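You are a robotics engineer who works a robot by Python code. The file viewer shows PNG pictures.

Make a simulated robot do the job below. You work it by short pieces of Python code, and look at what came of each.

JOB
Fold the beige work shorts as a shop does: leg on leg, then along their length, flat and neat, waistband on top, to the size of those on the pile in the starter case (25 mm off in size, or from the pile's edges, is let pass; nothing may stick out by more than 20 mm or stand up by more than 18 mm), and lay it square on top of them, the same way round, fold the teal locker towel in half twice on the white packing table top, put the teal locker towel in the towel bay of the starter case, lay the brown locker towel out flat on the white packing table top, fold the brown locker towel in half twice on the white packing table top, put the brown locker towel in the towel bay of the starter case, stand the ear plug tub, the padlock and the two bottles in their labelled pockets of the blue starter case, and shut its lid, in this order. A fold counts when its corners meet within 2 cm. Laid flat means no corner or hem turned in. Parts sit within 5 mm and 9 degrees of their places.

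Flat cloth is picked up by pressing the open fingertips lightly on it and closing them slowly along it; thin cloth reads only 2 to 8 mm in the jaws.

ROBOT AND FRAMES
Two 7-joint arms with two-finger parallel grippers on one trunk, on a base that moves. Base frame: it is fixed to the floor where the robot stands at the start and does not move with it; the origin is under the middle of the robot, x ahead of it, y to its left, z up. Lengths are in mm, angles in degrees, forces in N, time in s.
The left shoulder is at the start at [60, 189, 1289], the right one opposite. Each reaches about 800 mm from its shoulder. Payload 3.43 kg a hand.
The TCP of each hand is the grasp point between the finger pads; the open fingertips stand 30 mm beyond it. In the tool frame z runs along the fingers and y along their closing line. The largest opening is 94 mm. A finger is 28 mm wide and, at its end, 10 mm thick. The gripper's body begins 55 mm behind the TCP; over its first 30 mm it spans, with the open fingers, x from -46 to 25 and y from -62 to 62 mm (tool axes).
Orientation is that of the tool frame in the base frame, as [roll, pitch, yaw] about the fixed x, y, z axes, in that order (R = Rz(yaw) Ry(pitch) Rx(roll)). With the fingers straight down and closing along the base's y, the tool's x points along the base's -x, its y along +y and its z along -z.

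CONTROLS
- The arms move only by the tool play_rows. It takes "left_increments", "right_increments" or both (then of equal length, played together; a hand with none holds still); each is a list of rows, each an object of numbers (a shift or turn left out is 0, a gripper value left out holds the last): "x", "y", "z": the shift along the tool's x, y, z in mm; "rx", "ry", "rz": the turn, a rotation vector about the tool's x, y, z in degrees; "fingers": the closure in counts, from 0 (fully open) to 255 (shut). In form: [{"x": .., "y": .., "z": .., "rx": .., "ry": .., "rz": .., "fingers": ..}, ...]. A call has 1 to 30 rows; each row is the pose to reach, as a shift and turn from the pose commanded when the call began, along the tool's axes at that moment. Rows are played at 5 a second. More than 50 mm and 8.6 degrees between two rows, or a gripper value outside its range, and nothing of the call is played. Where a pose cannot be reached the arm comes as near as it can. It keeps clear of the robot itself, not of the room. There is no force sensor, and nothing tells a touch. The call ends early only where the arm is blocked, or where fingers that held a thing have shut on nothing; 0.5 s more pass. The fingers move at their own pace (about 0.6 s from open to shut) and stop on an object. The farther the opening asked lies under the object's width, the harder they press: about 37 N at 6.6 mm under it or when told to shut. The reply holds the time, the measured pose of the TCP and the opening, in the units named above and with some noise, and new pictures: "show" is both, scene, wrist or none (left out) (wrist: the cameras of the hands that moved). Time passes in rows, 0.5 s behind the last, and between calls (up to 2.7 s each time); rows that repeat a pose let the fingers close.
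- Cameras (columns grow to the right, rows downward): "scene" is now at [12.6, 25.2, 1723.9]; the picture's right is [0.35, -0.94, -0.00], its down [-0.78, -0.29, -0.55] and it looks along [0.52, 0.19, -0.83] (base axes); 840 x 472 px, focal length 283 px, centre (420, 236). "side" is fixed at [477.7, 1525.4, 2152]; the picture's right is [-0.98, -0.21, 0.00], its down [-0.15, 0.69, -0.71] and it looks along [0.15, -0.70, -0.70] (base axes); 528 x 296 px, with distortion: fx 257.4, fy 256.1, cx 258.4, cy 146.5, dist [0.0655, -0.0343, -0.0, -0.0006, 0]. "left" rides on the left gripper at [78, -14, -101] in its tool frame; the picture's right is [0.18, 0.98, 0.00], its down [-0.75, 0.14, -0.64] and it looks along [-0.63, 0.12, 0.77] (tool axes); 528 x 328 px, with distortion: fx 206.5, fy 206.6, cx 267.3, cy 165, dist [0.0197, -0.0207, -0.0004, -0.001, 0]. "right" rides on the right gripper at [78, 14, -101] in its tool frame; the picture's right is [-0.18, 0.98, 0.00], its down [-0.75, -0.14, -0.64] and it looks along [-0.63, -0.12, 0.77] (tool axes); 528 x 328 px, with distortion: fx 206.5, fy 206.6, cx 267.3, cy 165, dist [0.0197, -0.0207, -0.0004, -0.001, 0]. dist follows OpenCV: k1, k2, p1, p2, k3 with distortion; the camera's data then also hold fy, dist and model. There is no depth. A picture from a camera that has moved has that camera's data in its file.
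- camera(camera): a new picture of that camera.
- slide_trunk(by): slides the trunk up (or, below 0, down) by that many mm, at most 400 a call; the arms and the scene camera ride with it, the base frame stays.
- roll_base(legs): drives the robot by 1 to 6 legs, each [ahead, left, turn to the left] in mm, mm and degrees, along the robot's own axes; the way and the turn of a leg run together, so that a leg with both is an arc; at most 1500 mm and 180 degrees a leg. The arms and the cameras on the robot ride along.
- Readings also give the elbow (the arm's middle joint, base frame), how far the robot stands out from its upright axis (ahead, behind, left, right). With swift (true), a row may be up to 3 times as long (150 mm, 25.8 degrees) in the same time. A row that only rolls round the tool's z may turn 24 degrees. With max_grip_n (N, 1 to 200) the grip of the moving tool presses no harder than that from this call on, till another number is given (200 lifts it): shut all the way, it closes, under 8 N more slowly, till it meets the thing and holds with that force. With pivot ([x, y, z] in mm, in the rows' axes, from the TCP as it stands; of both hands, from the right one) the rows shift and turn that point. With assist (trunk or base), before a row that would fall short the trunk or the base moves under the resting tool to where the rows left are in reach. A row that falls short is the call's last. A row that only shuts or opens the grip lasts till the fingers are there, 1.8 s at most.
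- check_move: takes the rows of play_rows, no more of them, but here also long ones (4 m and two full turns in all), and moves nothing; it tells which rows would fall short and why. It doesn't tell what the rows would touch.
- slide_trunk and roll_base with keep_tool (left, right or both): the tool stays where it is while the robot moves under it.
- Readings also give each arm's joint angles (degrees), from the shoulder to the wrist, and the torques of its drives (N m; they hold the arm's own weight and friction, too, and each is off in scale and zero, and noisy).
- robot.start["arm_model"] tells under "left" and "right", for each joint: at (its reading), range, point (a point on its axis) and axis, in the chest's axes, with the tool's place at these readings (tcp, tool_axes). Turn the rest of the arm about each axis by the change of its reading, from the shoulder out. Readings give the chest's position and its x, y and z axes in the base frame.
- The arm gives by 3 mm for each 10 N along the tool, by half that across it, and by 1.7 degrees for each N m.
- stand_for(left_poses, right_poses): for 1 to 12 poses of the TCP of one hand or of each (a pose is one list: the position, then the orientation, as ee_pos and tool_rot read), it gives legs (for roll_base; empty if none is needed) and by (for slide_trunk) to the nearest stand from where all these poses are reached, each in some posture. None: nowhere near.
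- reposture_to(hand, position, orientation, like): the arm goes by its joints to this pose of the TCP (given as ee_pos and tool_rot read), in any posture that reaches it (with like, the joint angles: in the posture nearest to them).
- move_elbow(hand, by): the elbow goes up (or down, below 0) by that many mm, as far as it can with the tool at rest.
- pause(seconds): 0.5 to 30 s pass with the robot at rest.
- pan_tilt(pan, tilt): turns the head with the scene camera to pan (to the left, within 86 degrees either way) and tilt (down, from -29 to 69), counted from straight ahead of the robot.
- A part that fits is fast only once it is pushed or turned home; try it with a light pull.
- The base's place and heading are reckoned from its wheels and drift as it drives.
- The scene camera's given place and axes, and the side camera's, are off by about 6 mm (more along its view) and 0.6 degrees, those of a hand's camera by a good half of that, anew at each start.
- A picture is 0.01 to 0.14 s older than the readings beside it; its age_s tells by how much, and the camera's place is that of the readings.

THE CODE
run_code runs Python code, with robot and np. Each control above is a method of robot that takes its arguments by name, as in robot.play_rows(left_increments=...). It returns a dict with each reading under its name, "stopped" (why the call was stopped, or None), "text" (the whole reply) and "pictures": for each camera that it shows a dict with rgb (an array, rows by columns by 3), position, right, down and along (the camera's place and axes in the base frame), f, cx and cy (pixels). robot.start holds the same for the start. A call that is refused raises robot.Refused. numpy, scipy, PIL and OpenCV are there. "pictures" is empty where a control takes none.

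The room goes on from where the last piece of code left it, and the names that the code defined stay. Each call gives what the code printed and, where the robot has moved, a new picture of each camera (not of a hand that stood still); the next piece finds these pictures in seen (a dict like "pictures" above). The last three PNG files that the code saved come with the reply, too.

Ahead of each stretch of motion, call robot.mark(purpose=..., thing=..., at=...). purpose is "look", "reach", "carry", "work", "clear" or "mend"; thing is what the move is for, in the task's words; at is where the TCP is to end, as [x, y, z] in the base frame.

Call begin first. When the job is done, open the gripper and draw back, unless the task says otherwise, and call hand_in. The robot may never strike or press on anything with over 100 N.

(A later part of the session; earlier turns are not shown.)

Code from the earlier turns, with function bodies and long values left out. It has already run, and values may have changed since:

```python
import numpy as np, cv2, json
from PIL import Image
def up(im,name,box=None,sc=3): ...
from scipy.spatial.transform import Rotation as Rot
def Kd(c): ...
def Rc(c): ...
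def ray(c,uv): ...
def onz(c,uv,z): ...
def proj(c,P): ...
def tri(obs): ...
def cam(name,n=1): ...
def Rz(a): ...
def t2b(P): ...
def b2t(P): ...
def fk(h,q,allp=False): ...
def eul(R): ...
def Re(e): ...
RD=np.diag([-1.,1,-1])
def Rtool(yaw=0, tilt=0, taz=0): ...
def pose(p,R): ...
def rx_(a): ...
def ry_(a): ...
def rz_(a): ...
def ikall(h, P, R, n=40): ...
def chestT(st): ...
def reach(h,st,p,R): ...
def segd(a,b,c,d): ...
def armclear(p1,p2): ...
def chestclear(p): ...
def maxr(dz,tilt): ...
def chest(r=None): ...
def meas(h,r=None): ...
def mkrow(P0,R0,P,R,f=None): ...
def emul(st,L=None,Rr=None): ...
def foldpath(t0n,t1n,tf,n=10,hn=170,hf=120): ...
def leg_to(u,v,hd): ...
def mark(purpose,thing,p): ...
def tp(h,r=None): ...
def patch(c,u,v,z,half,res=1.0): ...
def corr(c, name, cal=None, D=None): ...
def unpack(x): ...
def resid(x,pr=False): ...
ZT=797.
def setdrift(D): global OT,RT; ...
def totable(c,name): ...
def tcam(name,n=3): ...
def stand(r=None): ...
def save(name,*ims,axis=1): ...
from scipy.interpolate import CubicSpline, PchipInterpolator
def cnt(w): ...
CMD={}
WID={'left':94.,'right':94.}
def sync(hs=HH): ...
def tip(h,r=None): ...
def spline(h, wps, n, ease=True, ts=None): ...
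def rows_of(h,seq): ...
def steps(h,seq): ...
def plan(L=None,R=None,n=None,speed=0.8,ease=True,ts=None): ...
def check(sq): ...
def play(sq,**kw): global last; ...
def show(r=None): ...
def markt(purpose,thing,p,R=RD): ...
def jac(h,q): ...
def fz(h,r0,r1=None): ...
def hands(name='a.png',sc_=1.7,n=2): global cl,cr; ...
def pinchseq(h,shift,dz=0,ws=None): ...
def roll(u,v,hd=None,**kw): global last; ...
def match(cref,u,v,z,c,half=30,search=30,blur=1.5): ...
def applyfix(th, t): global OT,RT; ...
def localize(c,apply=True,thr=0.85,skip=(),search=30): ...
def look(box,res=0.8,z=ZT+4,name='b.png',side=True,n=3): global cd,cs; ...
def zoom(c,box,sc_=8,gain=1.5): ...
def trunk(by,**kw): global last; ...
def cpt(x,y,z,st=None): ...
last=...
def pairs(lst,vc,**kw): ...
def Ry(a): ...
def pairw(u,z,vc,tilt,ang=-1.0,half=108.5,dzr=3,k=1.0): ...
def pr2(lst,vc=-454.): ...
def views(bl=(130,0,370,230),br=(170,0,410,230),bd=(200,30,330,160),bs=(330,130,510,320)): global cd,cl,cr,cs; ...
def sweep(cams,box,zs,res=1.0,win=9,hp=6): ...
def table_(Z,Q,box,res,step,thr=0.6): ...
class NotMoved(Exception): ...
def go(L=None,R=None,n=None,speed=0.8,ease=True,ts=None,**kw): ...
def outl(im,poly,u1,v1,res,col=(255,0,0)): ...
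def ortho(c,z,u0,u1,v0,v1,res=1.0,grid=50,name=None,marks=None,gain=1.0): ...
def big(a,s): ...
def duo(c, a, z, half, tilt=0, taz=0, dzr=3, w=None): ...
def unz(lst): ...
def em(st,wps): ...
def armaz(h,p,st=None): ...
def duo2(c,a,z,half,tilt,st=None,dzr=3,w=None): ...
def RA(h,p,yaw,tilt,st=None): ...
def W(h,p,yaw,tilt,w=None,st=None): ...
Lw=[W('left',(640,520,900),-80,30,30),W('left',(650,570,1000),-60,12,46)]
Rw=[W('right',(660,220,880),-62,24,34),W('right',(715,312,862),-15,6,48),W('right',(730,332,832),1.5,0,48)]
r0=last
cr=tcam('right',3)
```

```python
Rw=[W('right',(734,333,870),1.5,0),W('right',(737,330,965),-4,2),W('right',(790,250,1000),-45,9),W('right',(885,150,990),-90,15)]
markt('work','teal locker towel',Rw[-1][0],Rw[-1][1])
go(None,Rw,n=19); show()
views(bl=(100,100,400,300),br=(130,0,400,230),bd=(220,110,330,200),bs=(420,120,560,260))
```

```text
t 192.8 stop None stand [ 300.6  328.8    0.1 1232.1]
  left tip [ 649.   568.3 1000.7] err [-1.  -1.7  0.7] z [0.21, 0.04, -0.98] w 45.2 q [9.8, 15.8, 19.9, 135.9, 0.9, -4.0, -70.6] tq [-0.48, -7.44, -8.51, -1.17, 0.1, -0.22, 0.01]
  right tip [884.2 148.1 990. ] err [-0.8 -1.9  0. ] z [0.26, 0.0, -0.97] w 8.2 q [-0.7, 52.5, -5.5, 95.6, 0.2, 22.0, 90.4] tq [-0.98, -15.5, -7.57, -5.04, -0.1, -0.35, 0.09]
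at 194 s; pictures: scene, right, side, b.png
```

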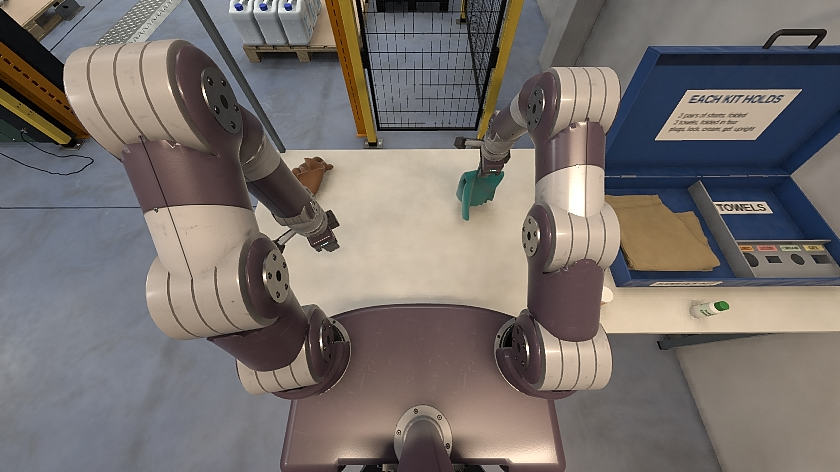

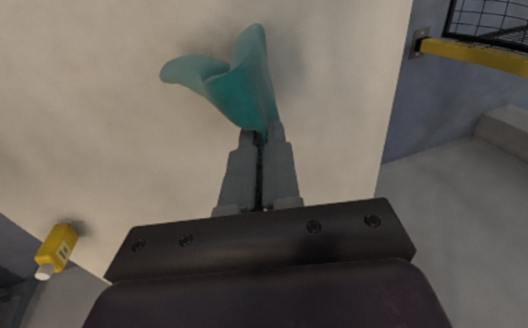

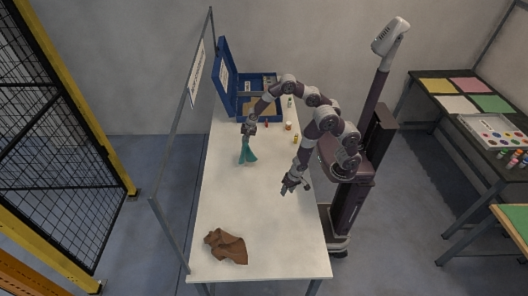

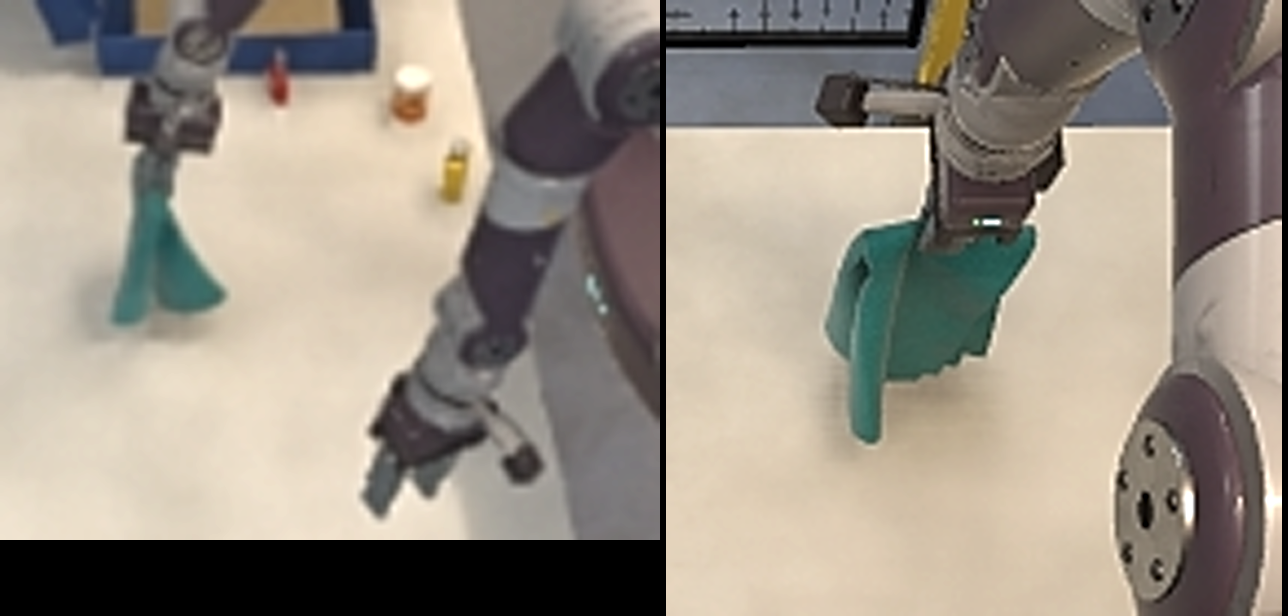

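```python
cr=tcam('right',4); cs=tcam('scene',5); cd=tcam('side',8)
save('a.png',zoom(cr,(145,10,305,150),5,1.6),zoom(cs,(445,155,515,230),9.3,1.2),zoom(cd,(228,120,270,175),12.7,1.2))
print(tri([(cr,(160,77)),(cs,(466,220))]) if True else '')
```

```text
(array([797.7, 177.1, 844.9]), [array([-1.1, -2.4]), array([ 0.8, -0.1])])
at 195 s; pictures: none, as the robot has not moved
```

```python
save('c.png',zoom(cr,(145,10,305,150),5,1.6),zoom(cs,(445,155,515,230),9.3,1.2),zoom(cd,(228,120,270,175),12.7,1.2))
print(tri([(cr,(258,24)),(cs,(457,194))]))
```

```text
(array([929.5, 197.3, 808. ]), [array([0., 0.]), array([ 0., -0.])])
at 195 s; pictures: none, as the robot has not moved
```

```python
save('c.png',zoom(cr,(145,10,305,150),4.4,1.6),zoom(cs,(445,155,515,230),8.2,1.2),zoom(cd,(228,120,270,175),11,1.2))
import os; print(os.getcwd(), Image.open('c.png').size)
```

```text
/workdir/runs/start0 (1758, 616)
at 195 s; pictures: c.png
```

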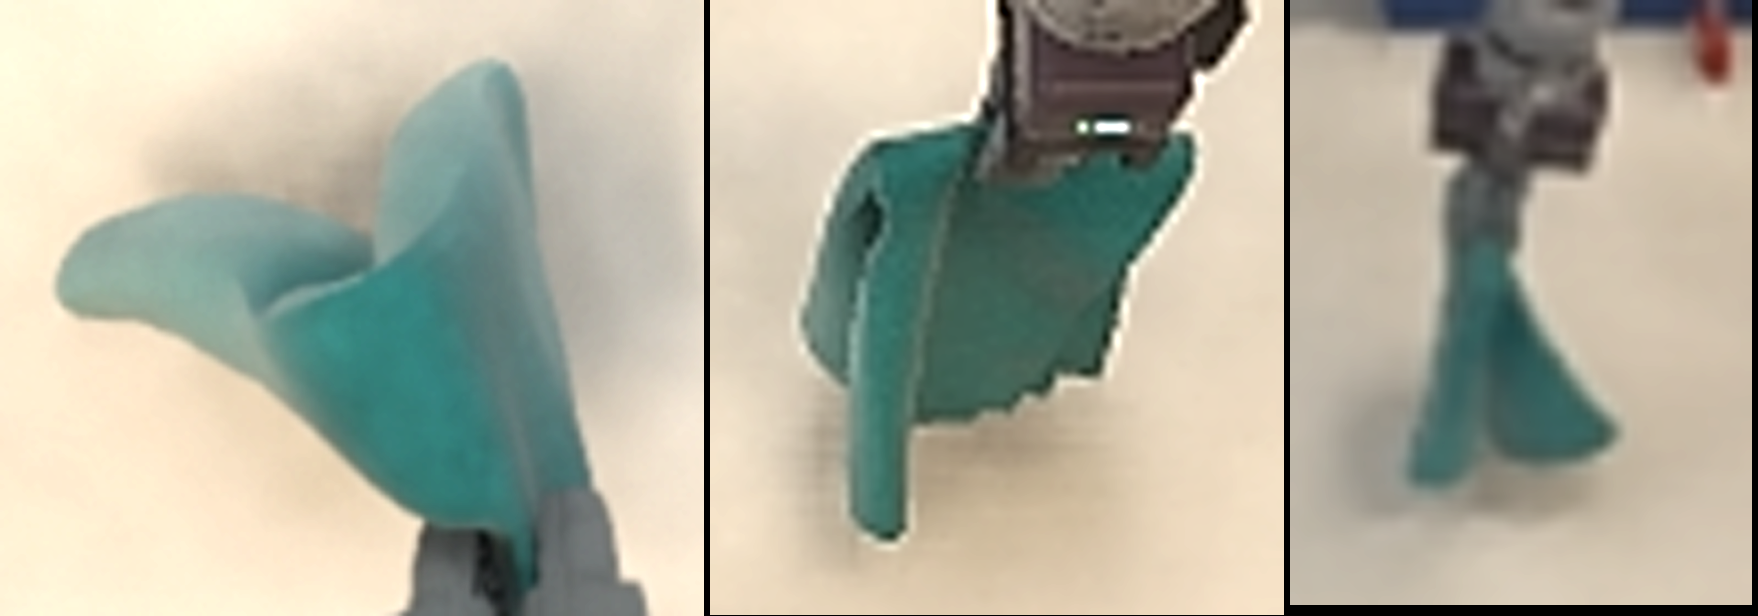

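```python
p,R=CMD['right']
def rollseq(h,ang,n):
    p,R=CMD[h]; t=np.arange(1,n+1)/n; t=0.5*t+0.5*t*t*(3-2*t)
    return [(p,R@Rz(ang*x),WID[h]) for x in t]
s1=rollseq('right',-180,11)
print(np.round(s1[-1][1],2), np.round(RA('right',p,90,15),2), np.round(s1[5][1][:,0],2))
old=CMD['right']; CMD['right']=(s1[-1][0],s1[-1][1])
Rw=[W('right',(838,148,958),90,19),W('right',(782,146,908),90,25),W('right',(727,144,860),90,31),W('right',(678,142,827),90,37),W('right',(640,140,815),90,40)]
s2=plan(None,Rw,n=16)['right']; print(steps('right',s2)); CMD['right']=old
sq={'right':s1+s2}; t=check(sq); print(t)
if 'every row' in t:
    markt('work','teal locker towel',Rw[-1][0],Rw[-1][1])
    play(sq); show()
    cr=tcam('right',3); save('a.png',big(cr['rgb'],2.5)); look((580,900,0,300),0.45)
```

```text
[[ 0.  -1.   0.3]
 [-1.   0.   0. ]
 [-0.  -0.3 -1. ]] [[ 0.  -1.   0.3]
 [-1.   0.   0. ]
 [-0.  -0.3 -1. ]] [-0.9 -0.2 -0.3]
0.5041897014639276
right hand would fall short: row 12, 13, 14, 15, 16, 20, 21, 22, 23, 24, 25, 26, 27 (row 12: joint 7 at its end (1 is at the shoulder); short by 2.0 mm and 92.0 degrees; another posture of the arm reaches the last pose; with assist the robot looks for a place from which the rows are in reach)
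at 195 s; pictures: scene, side
```

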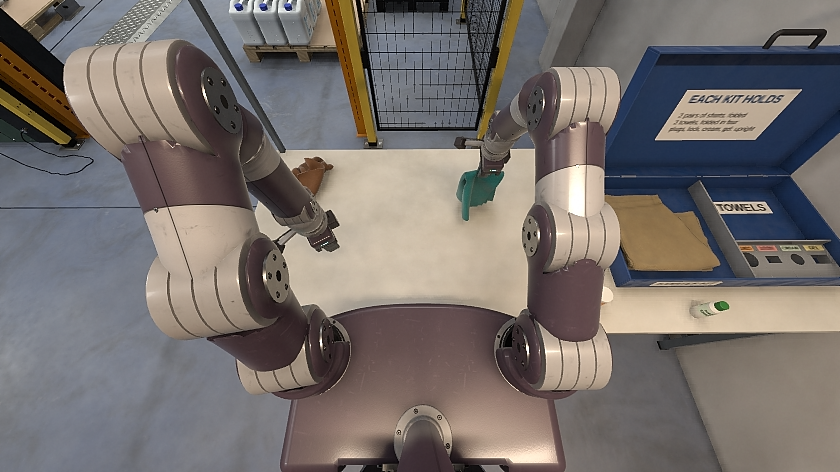

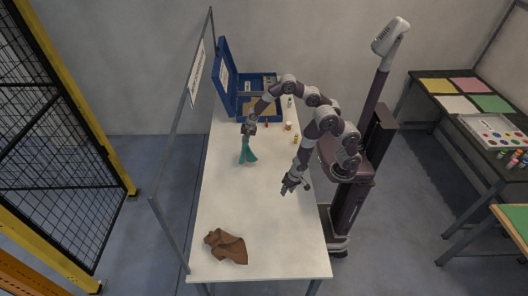

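```python
sa={'right':s1[:8]}; t=check(sa); print(t)
if 'every row' in t:
    markt('work','teal locker towel',Rw[-1][0],Rw[-1][1])
    play(sa); sb={'right':s1[8:]+s2}; t=check(sb); print(t)
    if 'every row' in t: play(sb)
    show()
    cr=tcam('right',3); save('a.png',big(cr['rgb'],2.5)); look((580,900,0,300),0.45)
```

```text
every row is in reach
every row is in reach
t 201.3 stop None stand [ 300.6  328.8    0.1 1228. ]
  left tip [ 648.9  568.3 1000.7] err [-1.1 -1.7  0.7] z [0.21, 0.04, -0.98] w 45.2 q [9.8, 18.3, 14.6, 138.8, 1.0, -4.0, -70.7] tq [-0.58, -7.16, -7.89, -1.06, 0.13, -0.21, -0.08]
  right tip [638.9 138.3 815.6] err [-1.1 -1.7  0.6] z [0.65, 0.0, -0.76] w 7.1 q [1.9, 51.4, 61.8, 103.5, -1.4, -76.9, -91.3] tq [-0.82, -7.14, -1.88, 0.8, -0.05, -0.24, 0.06]
at 201 s; pictures: scene, right, side, a.png, b.png
```

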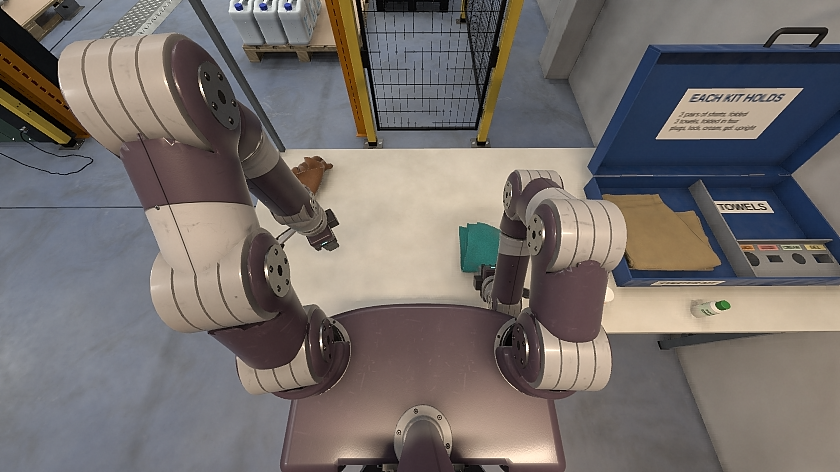

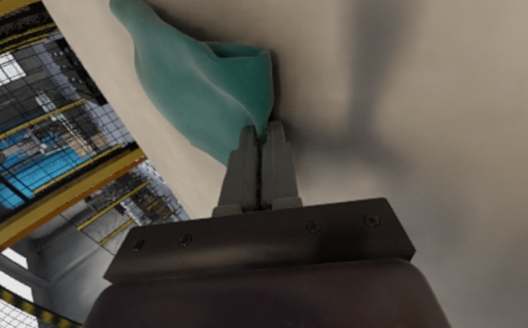

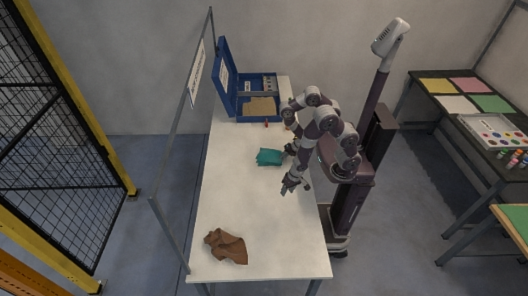

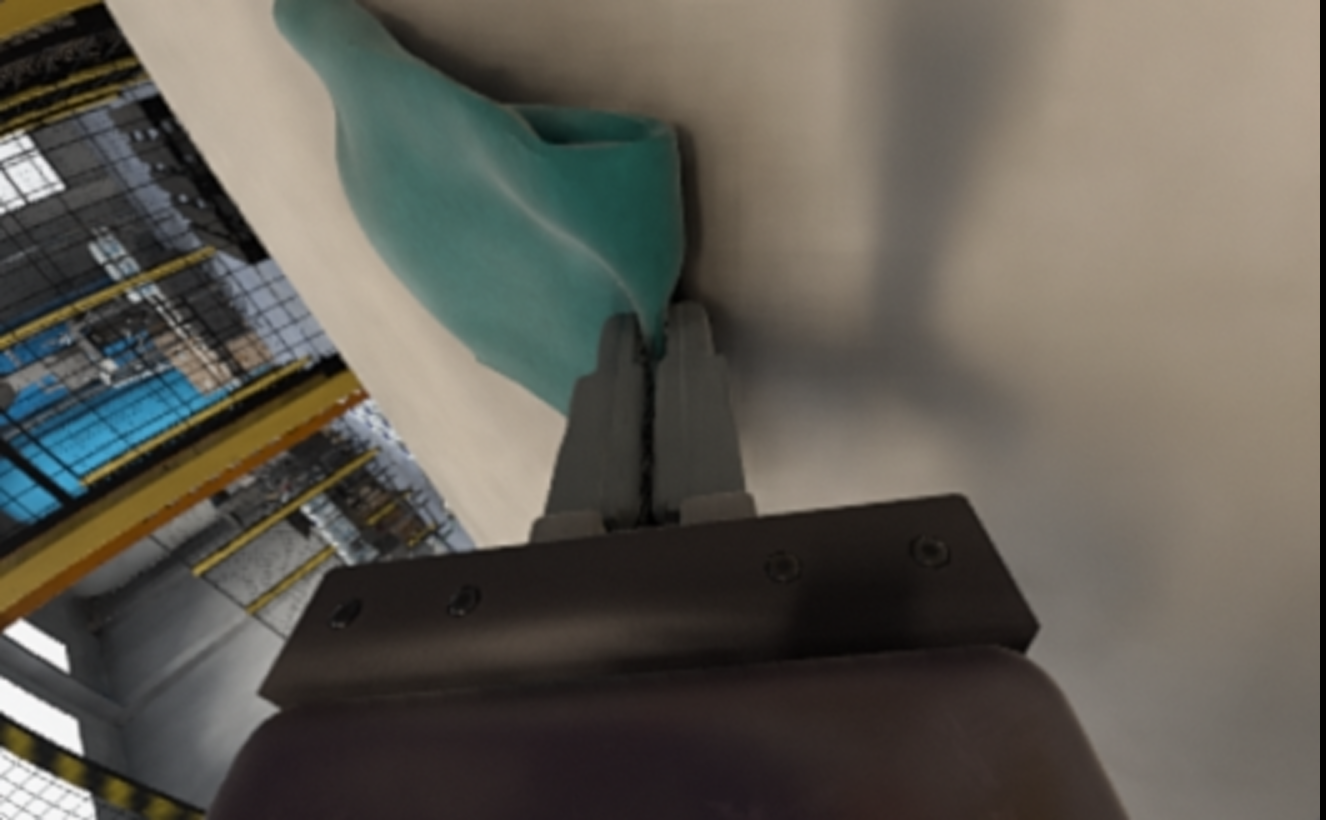

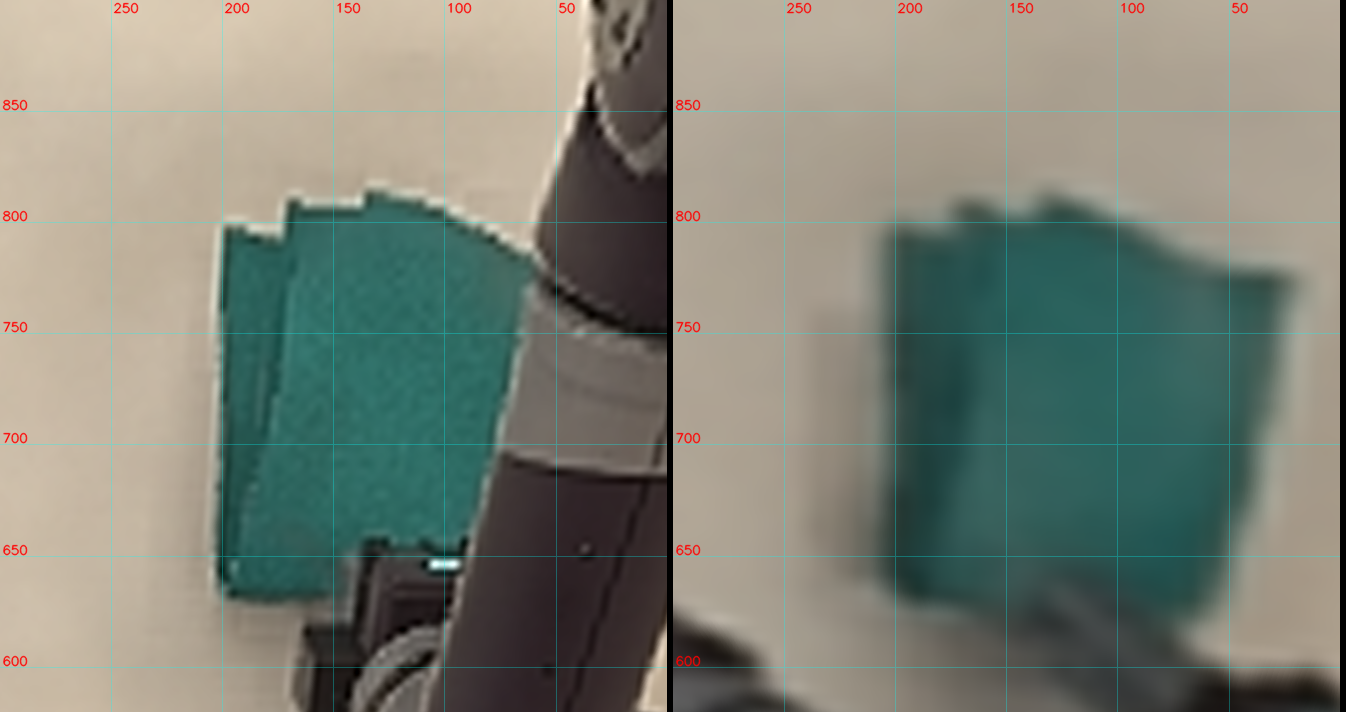

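```python
cr=tcam('right',4); cs=tcam('scene',8); cd=tcam('side',10); cl=tcam('left',4)
save('a.png',zoom(cs,(450,212,512,282),12,1.3),zoom(cd,(248,140,296,176),20,1.4))
save('b.png',zoom(cr,(95,0,295,180),4.5,1.5),zoom(cl,(90,120,220,230),7,1.5))
```

```text
at 201 s; pictures: a.png, b.png
```

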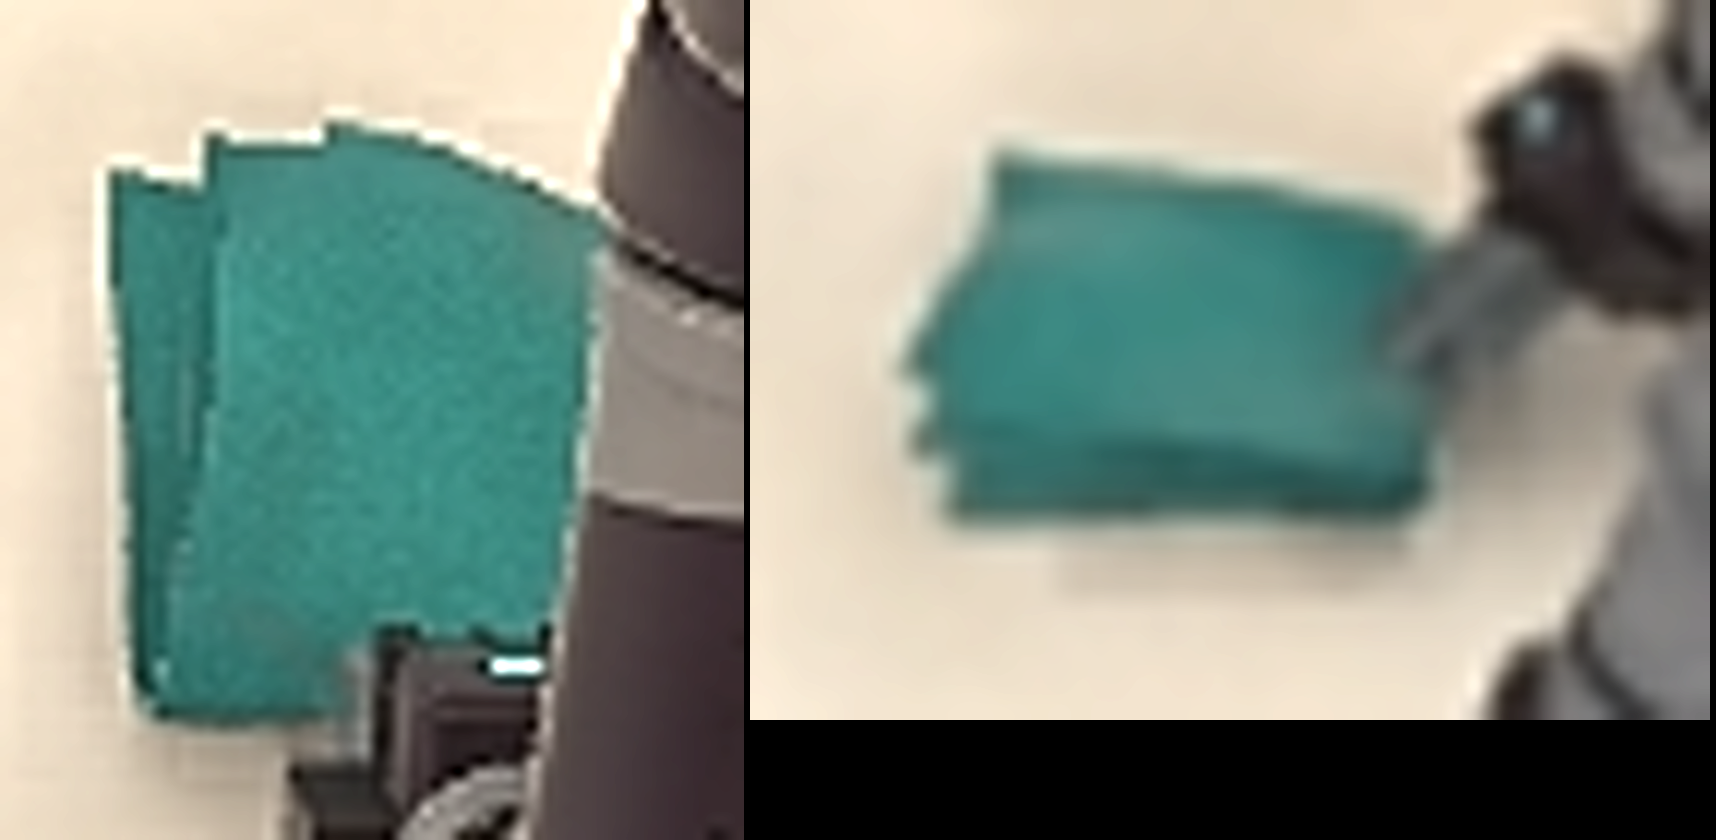

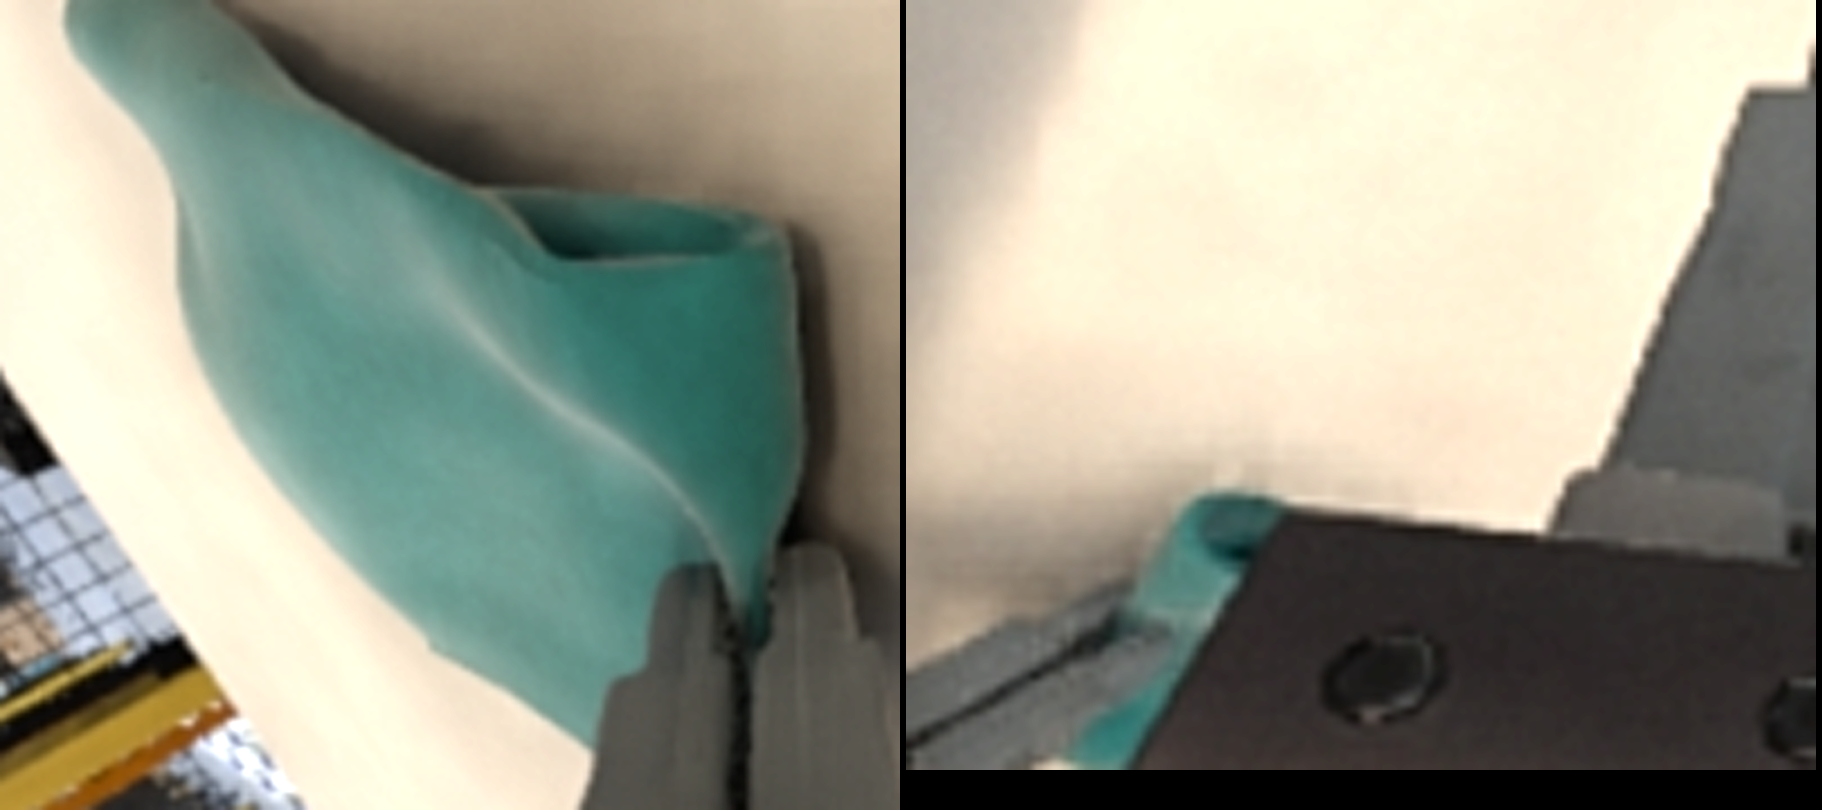

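```python
YA=-50
ph=cpt(520,-50,1012); print(ph)
dT=Rz(YA)@np.array([-1.,0,0])      # toward the folded (tube) side
Rl=Rtool(YA,58,YA)
gl=ph+dT*36+[0,0,-18]
Rw=[W('right',(675,150,870),85,30),W('right',(745,200,965),40,14),(ph,Rtool(YA),None)]
Lw=[(gl-Rl[:,2]*95+[0,0,10],Rl,80)]
sq=plan(Lw,Rw); print(len(sq['left']),check(sq))
old=dict(CMD); oldw=dict(WID)
t=robot.check_move(left_increments=rows_of('left',[sq['left'][len(sq['left'])//2],sq['left'][-1],(gl-Rl[:,2]*40,Rl,80),(gl,Rl,80)]),right_increments=rows_of('right',[sq['right'][len(sq['left'])//2]]+[sq['right'][-1]]*3))['text']; print(t)
```

```text
[ 820.6  279.5 1012. ]
28 right hand would fall short: row 14, 16, 17, 18, 19, 20, 21, 22, 23, 24, 25, 26, 27, 28 (row 14: joint 7 at its end (1 is at the shoulder); short by 13.0 mm and 7.0 degrees; another posture of the arm reaches the last pose; with assist the robot looks for a place from which the rows are in reach)
right hand would fall short: row 2, 3, 4 (row 2: joint 5 at its end (1 is at the shoulder); short by 82.0 mm and 65.0 degrees; another posture of the arm reaches the last pose; with assist the robot looks for a place from which the rows are in reach)
at 201 s; pictures: scene, side
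```

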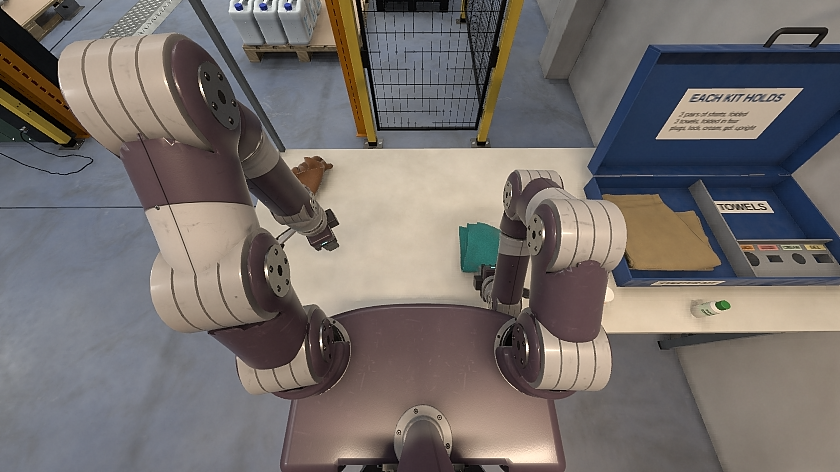

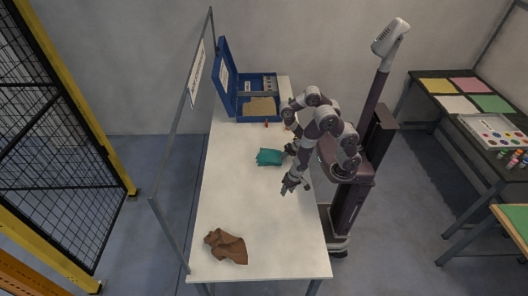

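```python
def ytilt(h):
    p,R=CMD[h]; az=armaz(h,p); z=R[:,2]
    d=Rz(-az)@z; tl=np.degrees(np.arctan2(d[0],-d[2])); 
    Rt=Rot.from_rotvec(np.cross([0,0,-1.],z)/max(1e-9,np.linalg.norm(np.cross([0,0,-1.],z)))*np.arccos(np.clip(-z[2],-1,1))).as_matrix()
    M=Rt.T@R@RD.T; return np.degrees(np.arctan2(M[1,0],M[0,0])),tl,np.degrees(np.arcsin(d[1]))
def RS(h,p,yaw,tilt,side=0):
    az=armaz(h,p); z=Rz(az)@np.array([np.sin(np.radians(tilt))*np.cos(np.radians(side)),np.sin(np.radians(side)),-np.cos(np.radians(tilt))*np.cos(np.radians(side))])
    return Rtool(yaw,np.degrees(np.arccos(np.clip(-z[2],-1,1))),np.degrees(np.arctan2(z[1],z[0])))
def wpath(h,wps,n=None,speed=0.8,ease=True,ts=None):
    # wps: (tip, yaw, tilt in the arm's plane, width[, side lean])
    y0,t0,s0=ytilt(h)
    y1=wps[0][1]; y0+=360*round((y1-y0)/360) if abs(y1-y0)>270 else 0
    X=[np.r_[CMD[h][0],y0,t0,WID[h],s0]]
    for w in wps: X.append(np.r_[w[0],w[1],w[2],X[-1][5] if len(w)<4 or w[3] is None else w[3],w[4] if len(w)>4 else 0])
    X=np.array(X,float); D=np.diff(X,axis=0)
    d=np.maximum(np.linalg.norm(D[:,:3],axis=1),np.linalg.norm(D[:,[3,4,6]],axis=1)*5.8)+1e-3
    T=np.r_[0,np.cumsum(d)]/d.sum() if ts is None else np.r_[0,ts]
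    def mk(n):
        t=np.arange(1,n+1)/n
        if ease: t=0.45*t+0.55*t*t*(3-2*t)
        Y=PchipInterpolator(T,X)(np.clip(t,0,T[-1]))
        return [(y[:3],RS(h,y[:3],y[3],y[4],y[6]),y[5]) for y in Y]
    if n is None:
        for n in range(2,80):
            if steps(h,mk(n))<=speed: break
    return mk(n)
def run(sq,**kw):
    t=check(sq)
    if 'every row is in reach' not in t: raise NotMoved(t)
    if not play(sq,**kw): raise NotMoved('stopped: '+str(last['stopped']))
print(ytilt('right'),ytilt('left'))
sr=wpath('right',[((690,150,875),85,26),((770,200,975),45,8),(ph,YA,3)],speed=0.95)
sl=spline('left',Lw,len(sr)); print(len(sr),steps('left',sl))
print(check({'left':sl,'right':sr}))
k=list(range(0,len(sr),2))+[len(sr)-1]
print(robot.check_move(left_increments=rows_of('left',[sl[i] for i in k]+[(gl-Rl[:,2]*40,Rl,80),(gl,Rl,80)]),right_increments=rows_of('right',[sr[i] for i in k]+[sr[-1]]*2))['text'])
```

```text
(np.float64(90.0), np.float64(40.000000000000014), np.float64(1.3049056431782537e-15)) (np.float64(-59.99999999999997), np.float64(11.999999434784815), np.float64(-0.0037103978263587295))
25 0.3248007849577592
every row is in reach
every row is in reach
at 201 s; pictures: scene, side
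```

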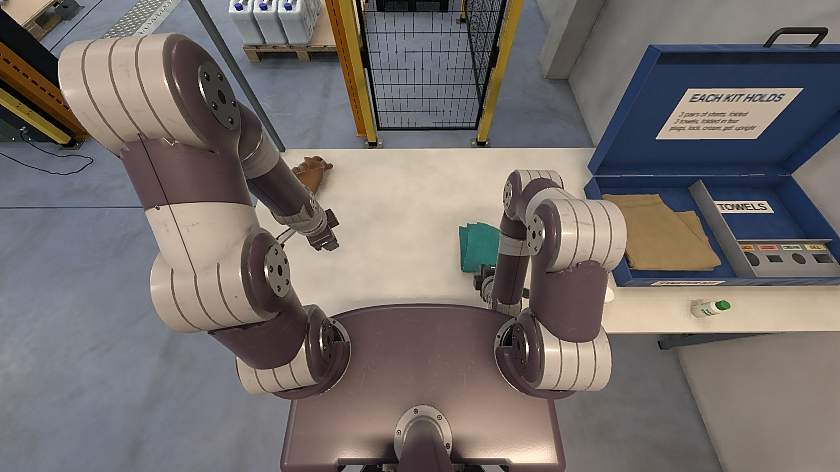

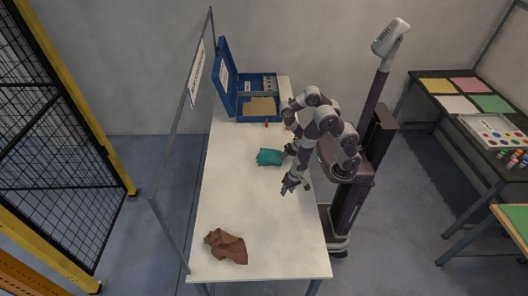

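```python
markt('mend','teal locker towel',ph)
run({'left':sl,'right':sr}); show()
cl=tcam('left',3); cr=tcam('right',3); cs=tcam('scene',4); cd=tcam('side',8)
save('a.png',zoom(cl,(150,20,400,250),3.6,1.4),zoom(cr,(150,0,400,230),3.6,1.4))
save('b.png',zoom(cs,(390,140,490,250),7.5,1.2),zoom(cd,(225,135,295,200),13,1.3))
```

```text
t 207.1 stop None stand [ 300.6  328.8    0.1 1228.2]
  left tip [ 744.5  368.1 1054.4] err [-1.2 -0.7  0.1] z [0.54, -0.65, -0.53] w 81.3 q [0.2, 37.4, 3.5, 141.3, -49.2, -59.3, -2.1] tq [-0.53, -9.61, -7.98, -0.69, 0.03, -0.87, 0.04]
  right tip [ 819.5  277.7 1011.6] err [-1.2 -1.7 -0.4] z [0.05, 0.01, -1.0] w 6.1 q [-16.8, 41.6, 9.3, 85.8, -0.3, 40.2, 66.8] tq [-0.44, -13.86, -8.04, -5.04, -0.17, 0.13, 0.12]
at 207 s; pictures: scene, right, left, side, a.png, b.png
```

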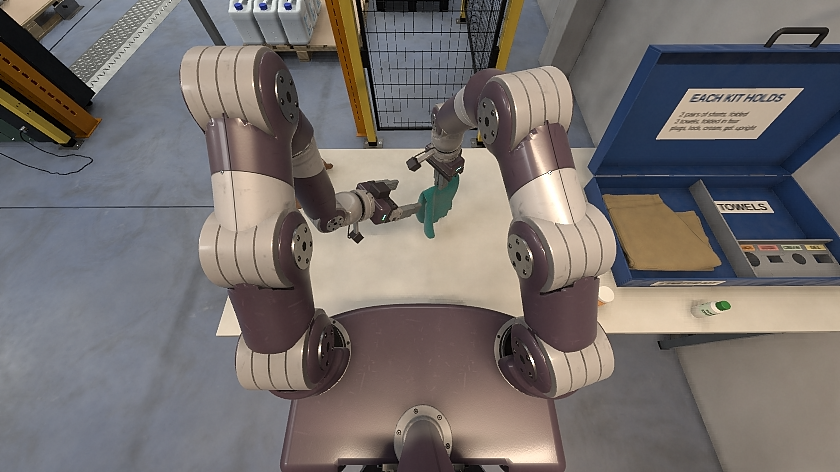

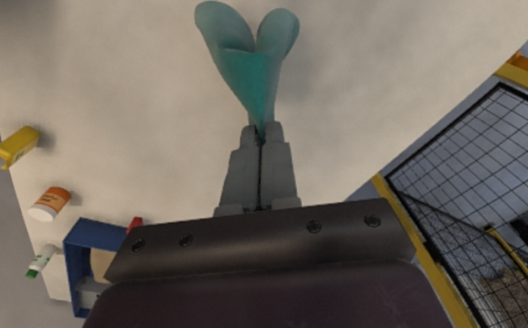

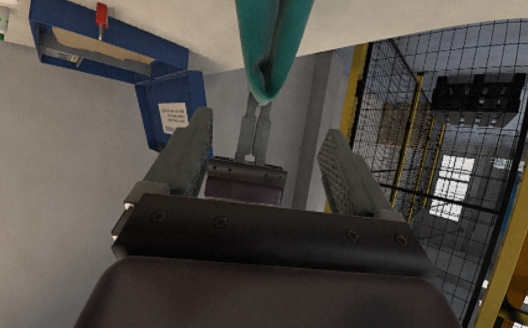

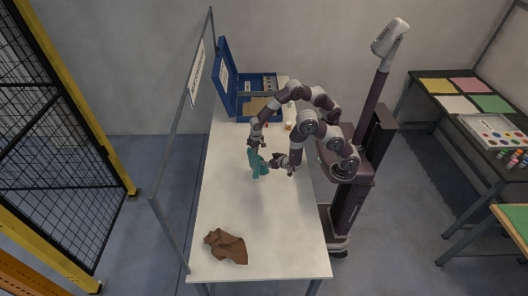

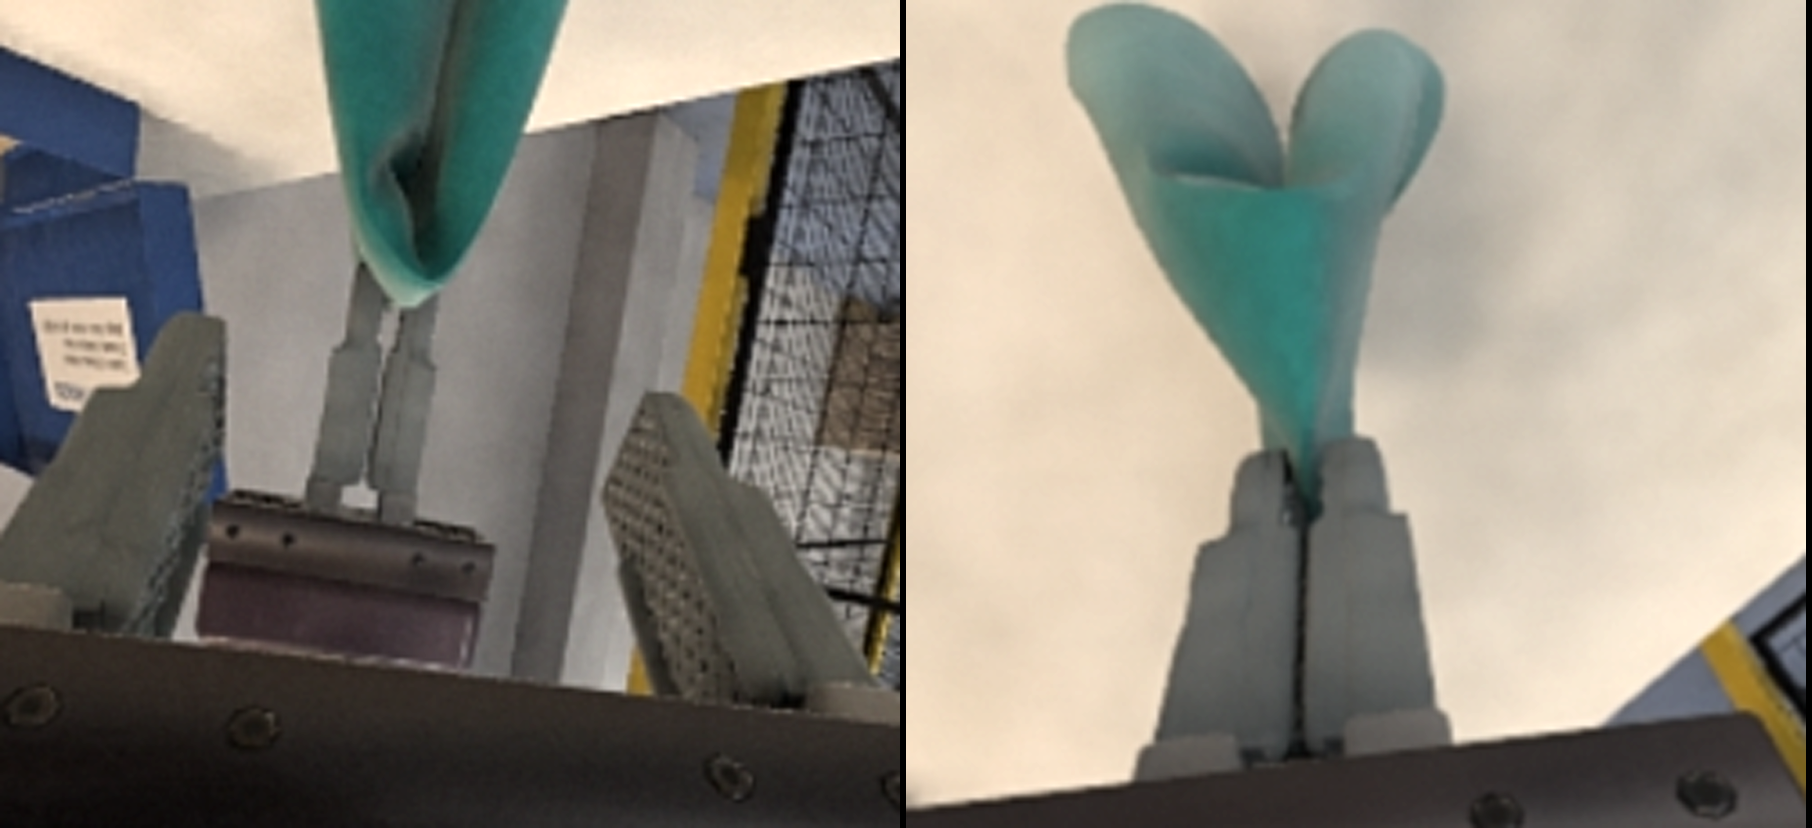

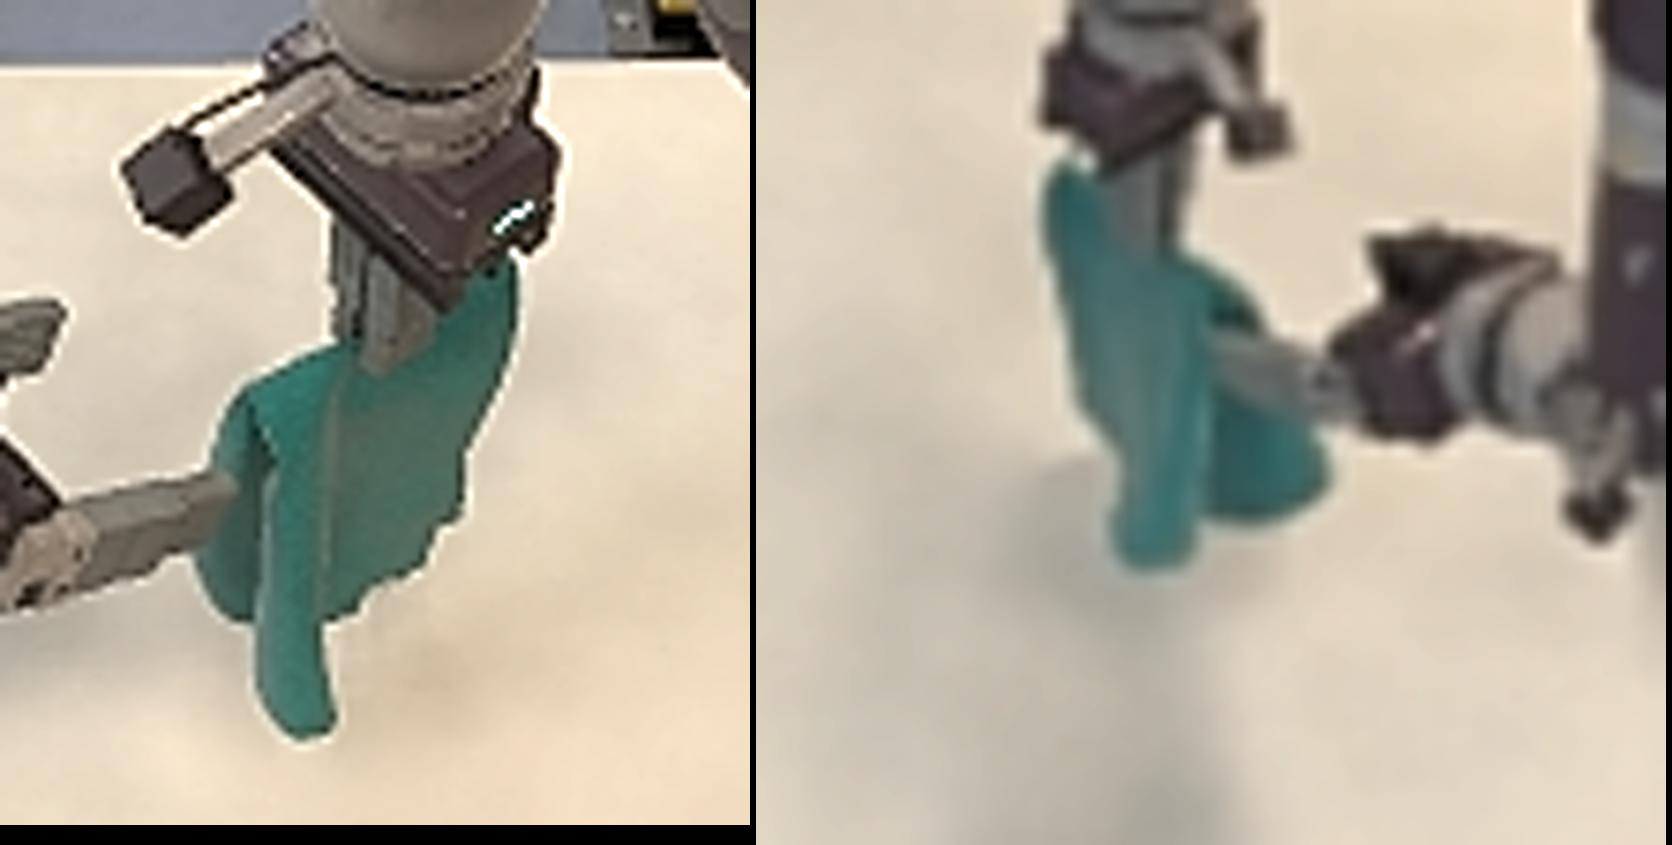

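```python
A,e=tri([(cl,(263,103)),(cs,(423,192.5))]); print(A,e,proj(cr,A))
loc=lambda P:np.round([(P-tip('right'))@dT,(P-tip('right'))@np.cross([0,0,1],dT),P[2]-tip('right')[2]],1)
print('apex',loc(A))
for nm,ob in (('nearend',[(cr,(210,6)),(cs,(430,238))]),('farend',[(cr,(282,10)),(cd,(256,178))]),('nearend2',[(cd,(268,172)),(cs,(430,238))]),('opentop',[(cd,(248.5,148)),(cs,(457.5,174))]),('kink',[(cl,(256,67)),(cr,(219,48))])):
    P,e=tri(ob); print(nm,P,loc(P),e)
print(loc(gl))
```

```text
[ 775.   325.5 1026.7] [array([-1.3, -1.1]), array([-0.3, -0.5])] [238.6  37.2]
apex [65.2  3.4 15.1]
nearend [736.6 301.7 828.3] [  71.7   48.1 -183.3] [array([-0.3,  1.8]), array([-0.6,  0.1])]
farend [810.  342.8 841.3] [  55.9  -34.6 -170.3] [array([-0.7, -0.8]), array([-0.2, -0. ])]
nearend2 [728.8 300.  846.3] [  75.3   55.1 -165.3] [array([0.1, 0.1]), array([ 0.2, -0.3])]
opentop [ 855.1  225.2 1001.5] [-63.2   6.5 -10.1] [array([-0.2, -0.3]), array([-0.5,  0.7])]
kink [769.9 311.3 994.9] [ 57.6  16.4 -16.7] [array([-3.5,  0.1]), array([ 5.2, -1.8])]
[ 36.6  -2.  -17.6]
at 207 s; pictures: none, as the robot has not moved
```

```python
def plane_view(c,O,ex,ey,x0,x1,y0,y1,res=0.4,grid=50,gain=1.2):
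    xs=np.arange(x0,x1,res); ys=np.arange(y1,y0,-res)
    X,Y=np.meshgrid(xs,ys); P=O+X[...,None]*ex+Y[...,None]*ey
    d=P.reshape(-1,3)-c['position']; 
    Rm=np.array([c['right'],c['down'],c['along']]); q=d@Rm.T
    if c.get('dist') is not None:
        K=np.array([[c['f'],0,c['cx']],[0,c.get('fy',c['f']),c['cy']],[0,0,1.]])
        uv=cv2.projectPoints(q,np.zeros(3),np.zeros(3),K,np.array(c['dist'],float))[0].reshape(-1,2)
    else: uv=q[:,:2]/q[:,2:]*c['f']+[c['cx'],c['cy']]
    uv=uv.reshape(X.shape+(2,)).astype(np.float32)
    im=np.clip(cv2.remap(c['rgb'].astype(np.float32),uv[...,0],uv[...,1],cv2.INTER_CUBIC)*gain,0,255).astype(np.uint8).copy()
    for x in np.arange(np.ceil(x0/grid)*grid,x1,grid):
        i=int((x-x0)/res); cv2.line(im,(i,0),(i,im.shape[0]),(255,255,0),1); cv2.putText(im,'%d'%x,(i+2,12),0,0.45,(255,0,0),1)
    for y in np.arange(np.ceil(y0/grid)*grid,y1,grid):
        j=int((y1-y)/res); cv2.line(im,(0,j),(im.shape[1],j),(255,255,0),1); cv2.putText(im,'%d'%y,(2,j-2),0,0.45,(255,0,0),1)
    return im
print(proj(cd,A), cd.keys())
ez=np.array([0,0,1.])
save('a.png',*[plane_view(c,tip('right'),dT,ez,-120,130,-230,60) for c in (cs,cd)])
```

```text
[261.5 156.3] dict_keys(['position', 'right', 'down', 'along', 'f', 'cx', 'cy', 'fy', 'dist', 'model', 'age_s', 'rgb', 'name', 'raw'])
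at 207 s; pictures: a.png
```

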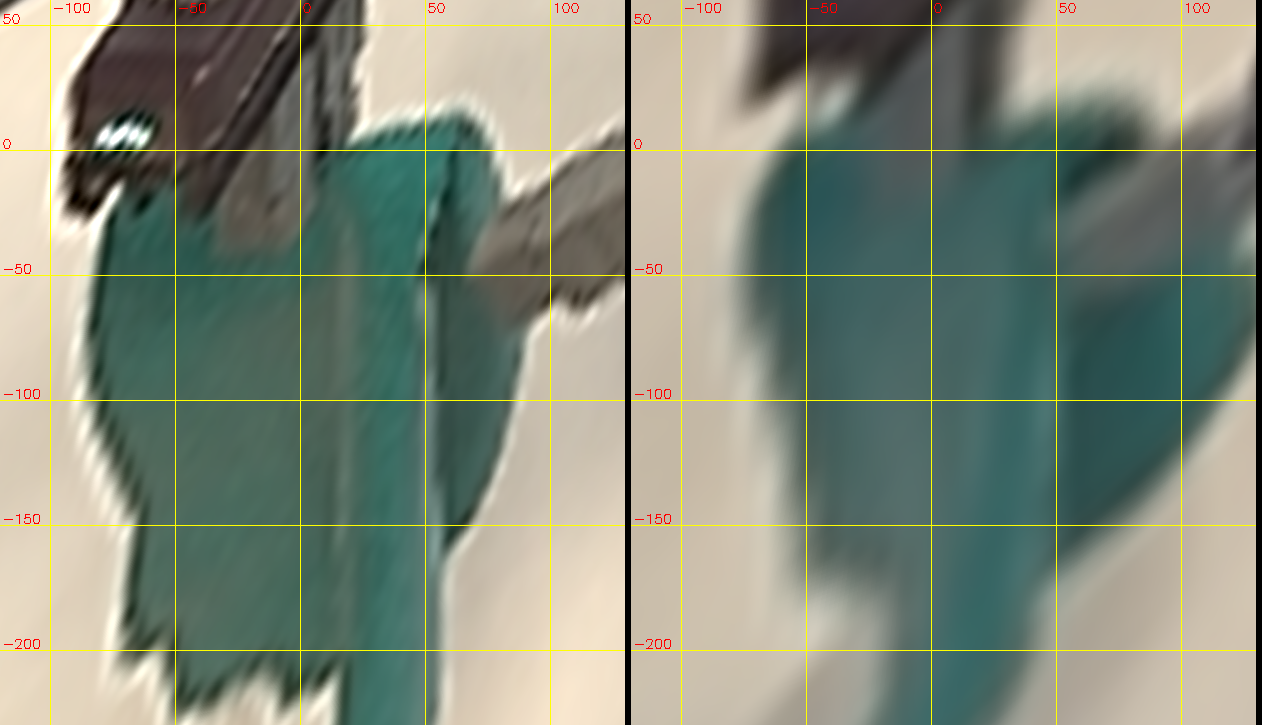

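```python
dN=np.cross([0,0,1],dT); pr0=tip('right')
gl=pr0+dT*35+dN*2+[0,0,-19]
markt('mend','teal locker towel',gl,Rl)
s=spline('left',[(gl-Rl[:,2]*45+[0,0,3],Rl,80),(gl,Rl,70)],7)+[(gl,Rl,w) for w in (50,32,18,0,0)]
run({'left':s}); show()
cl=tcam('left',3); cr=tcam('right',3); cs=tcam('scene',4); cd=tcam('side',8)
save('a.png',zoom(cl,(150,0,400,230),3.6,1.4),zoom(cr,(150,0,400,230),3.6,1.4))
save('b.png',zoom(cs,(390,140,490,250),7.5,1.2),zoom(cd,(225,135,295,200),13,1.3))
```

```text
t 211.2 stop None stand [ 300.6  328.8    0.1 1228.2]
  left tip [794.5 302.2 993. ] err [-1.  -1.1  0.3] z [0.54, -0.65, -0.53] w 10.9 q [-12.2, 51.2, 3.9, 125.1, -37.6, -57.9, -0.3] tq [-0.14, -13.18, -9.31, -0.85, 0.16, -0.95, 0.04]
  right tip [ 819.8  277.6 1011.6] err [-0.9 -1.9 -0.4] z [0.05, 0.01, -1.0] w 6.5 q [-16.8, 41.5, 9.3, 85.8, -0.3, 40.1, 66.8] tq [0.01, -14.19, -7.75, -4.58, -0.17, 0.25, 0.09]
at 211 s; pictures: scene, left, side, a.png, b.png
```

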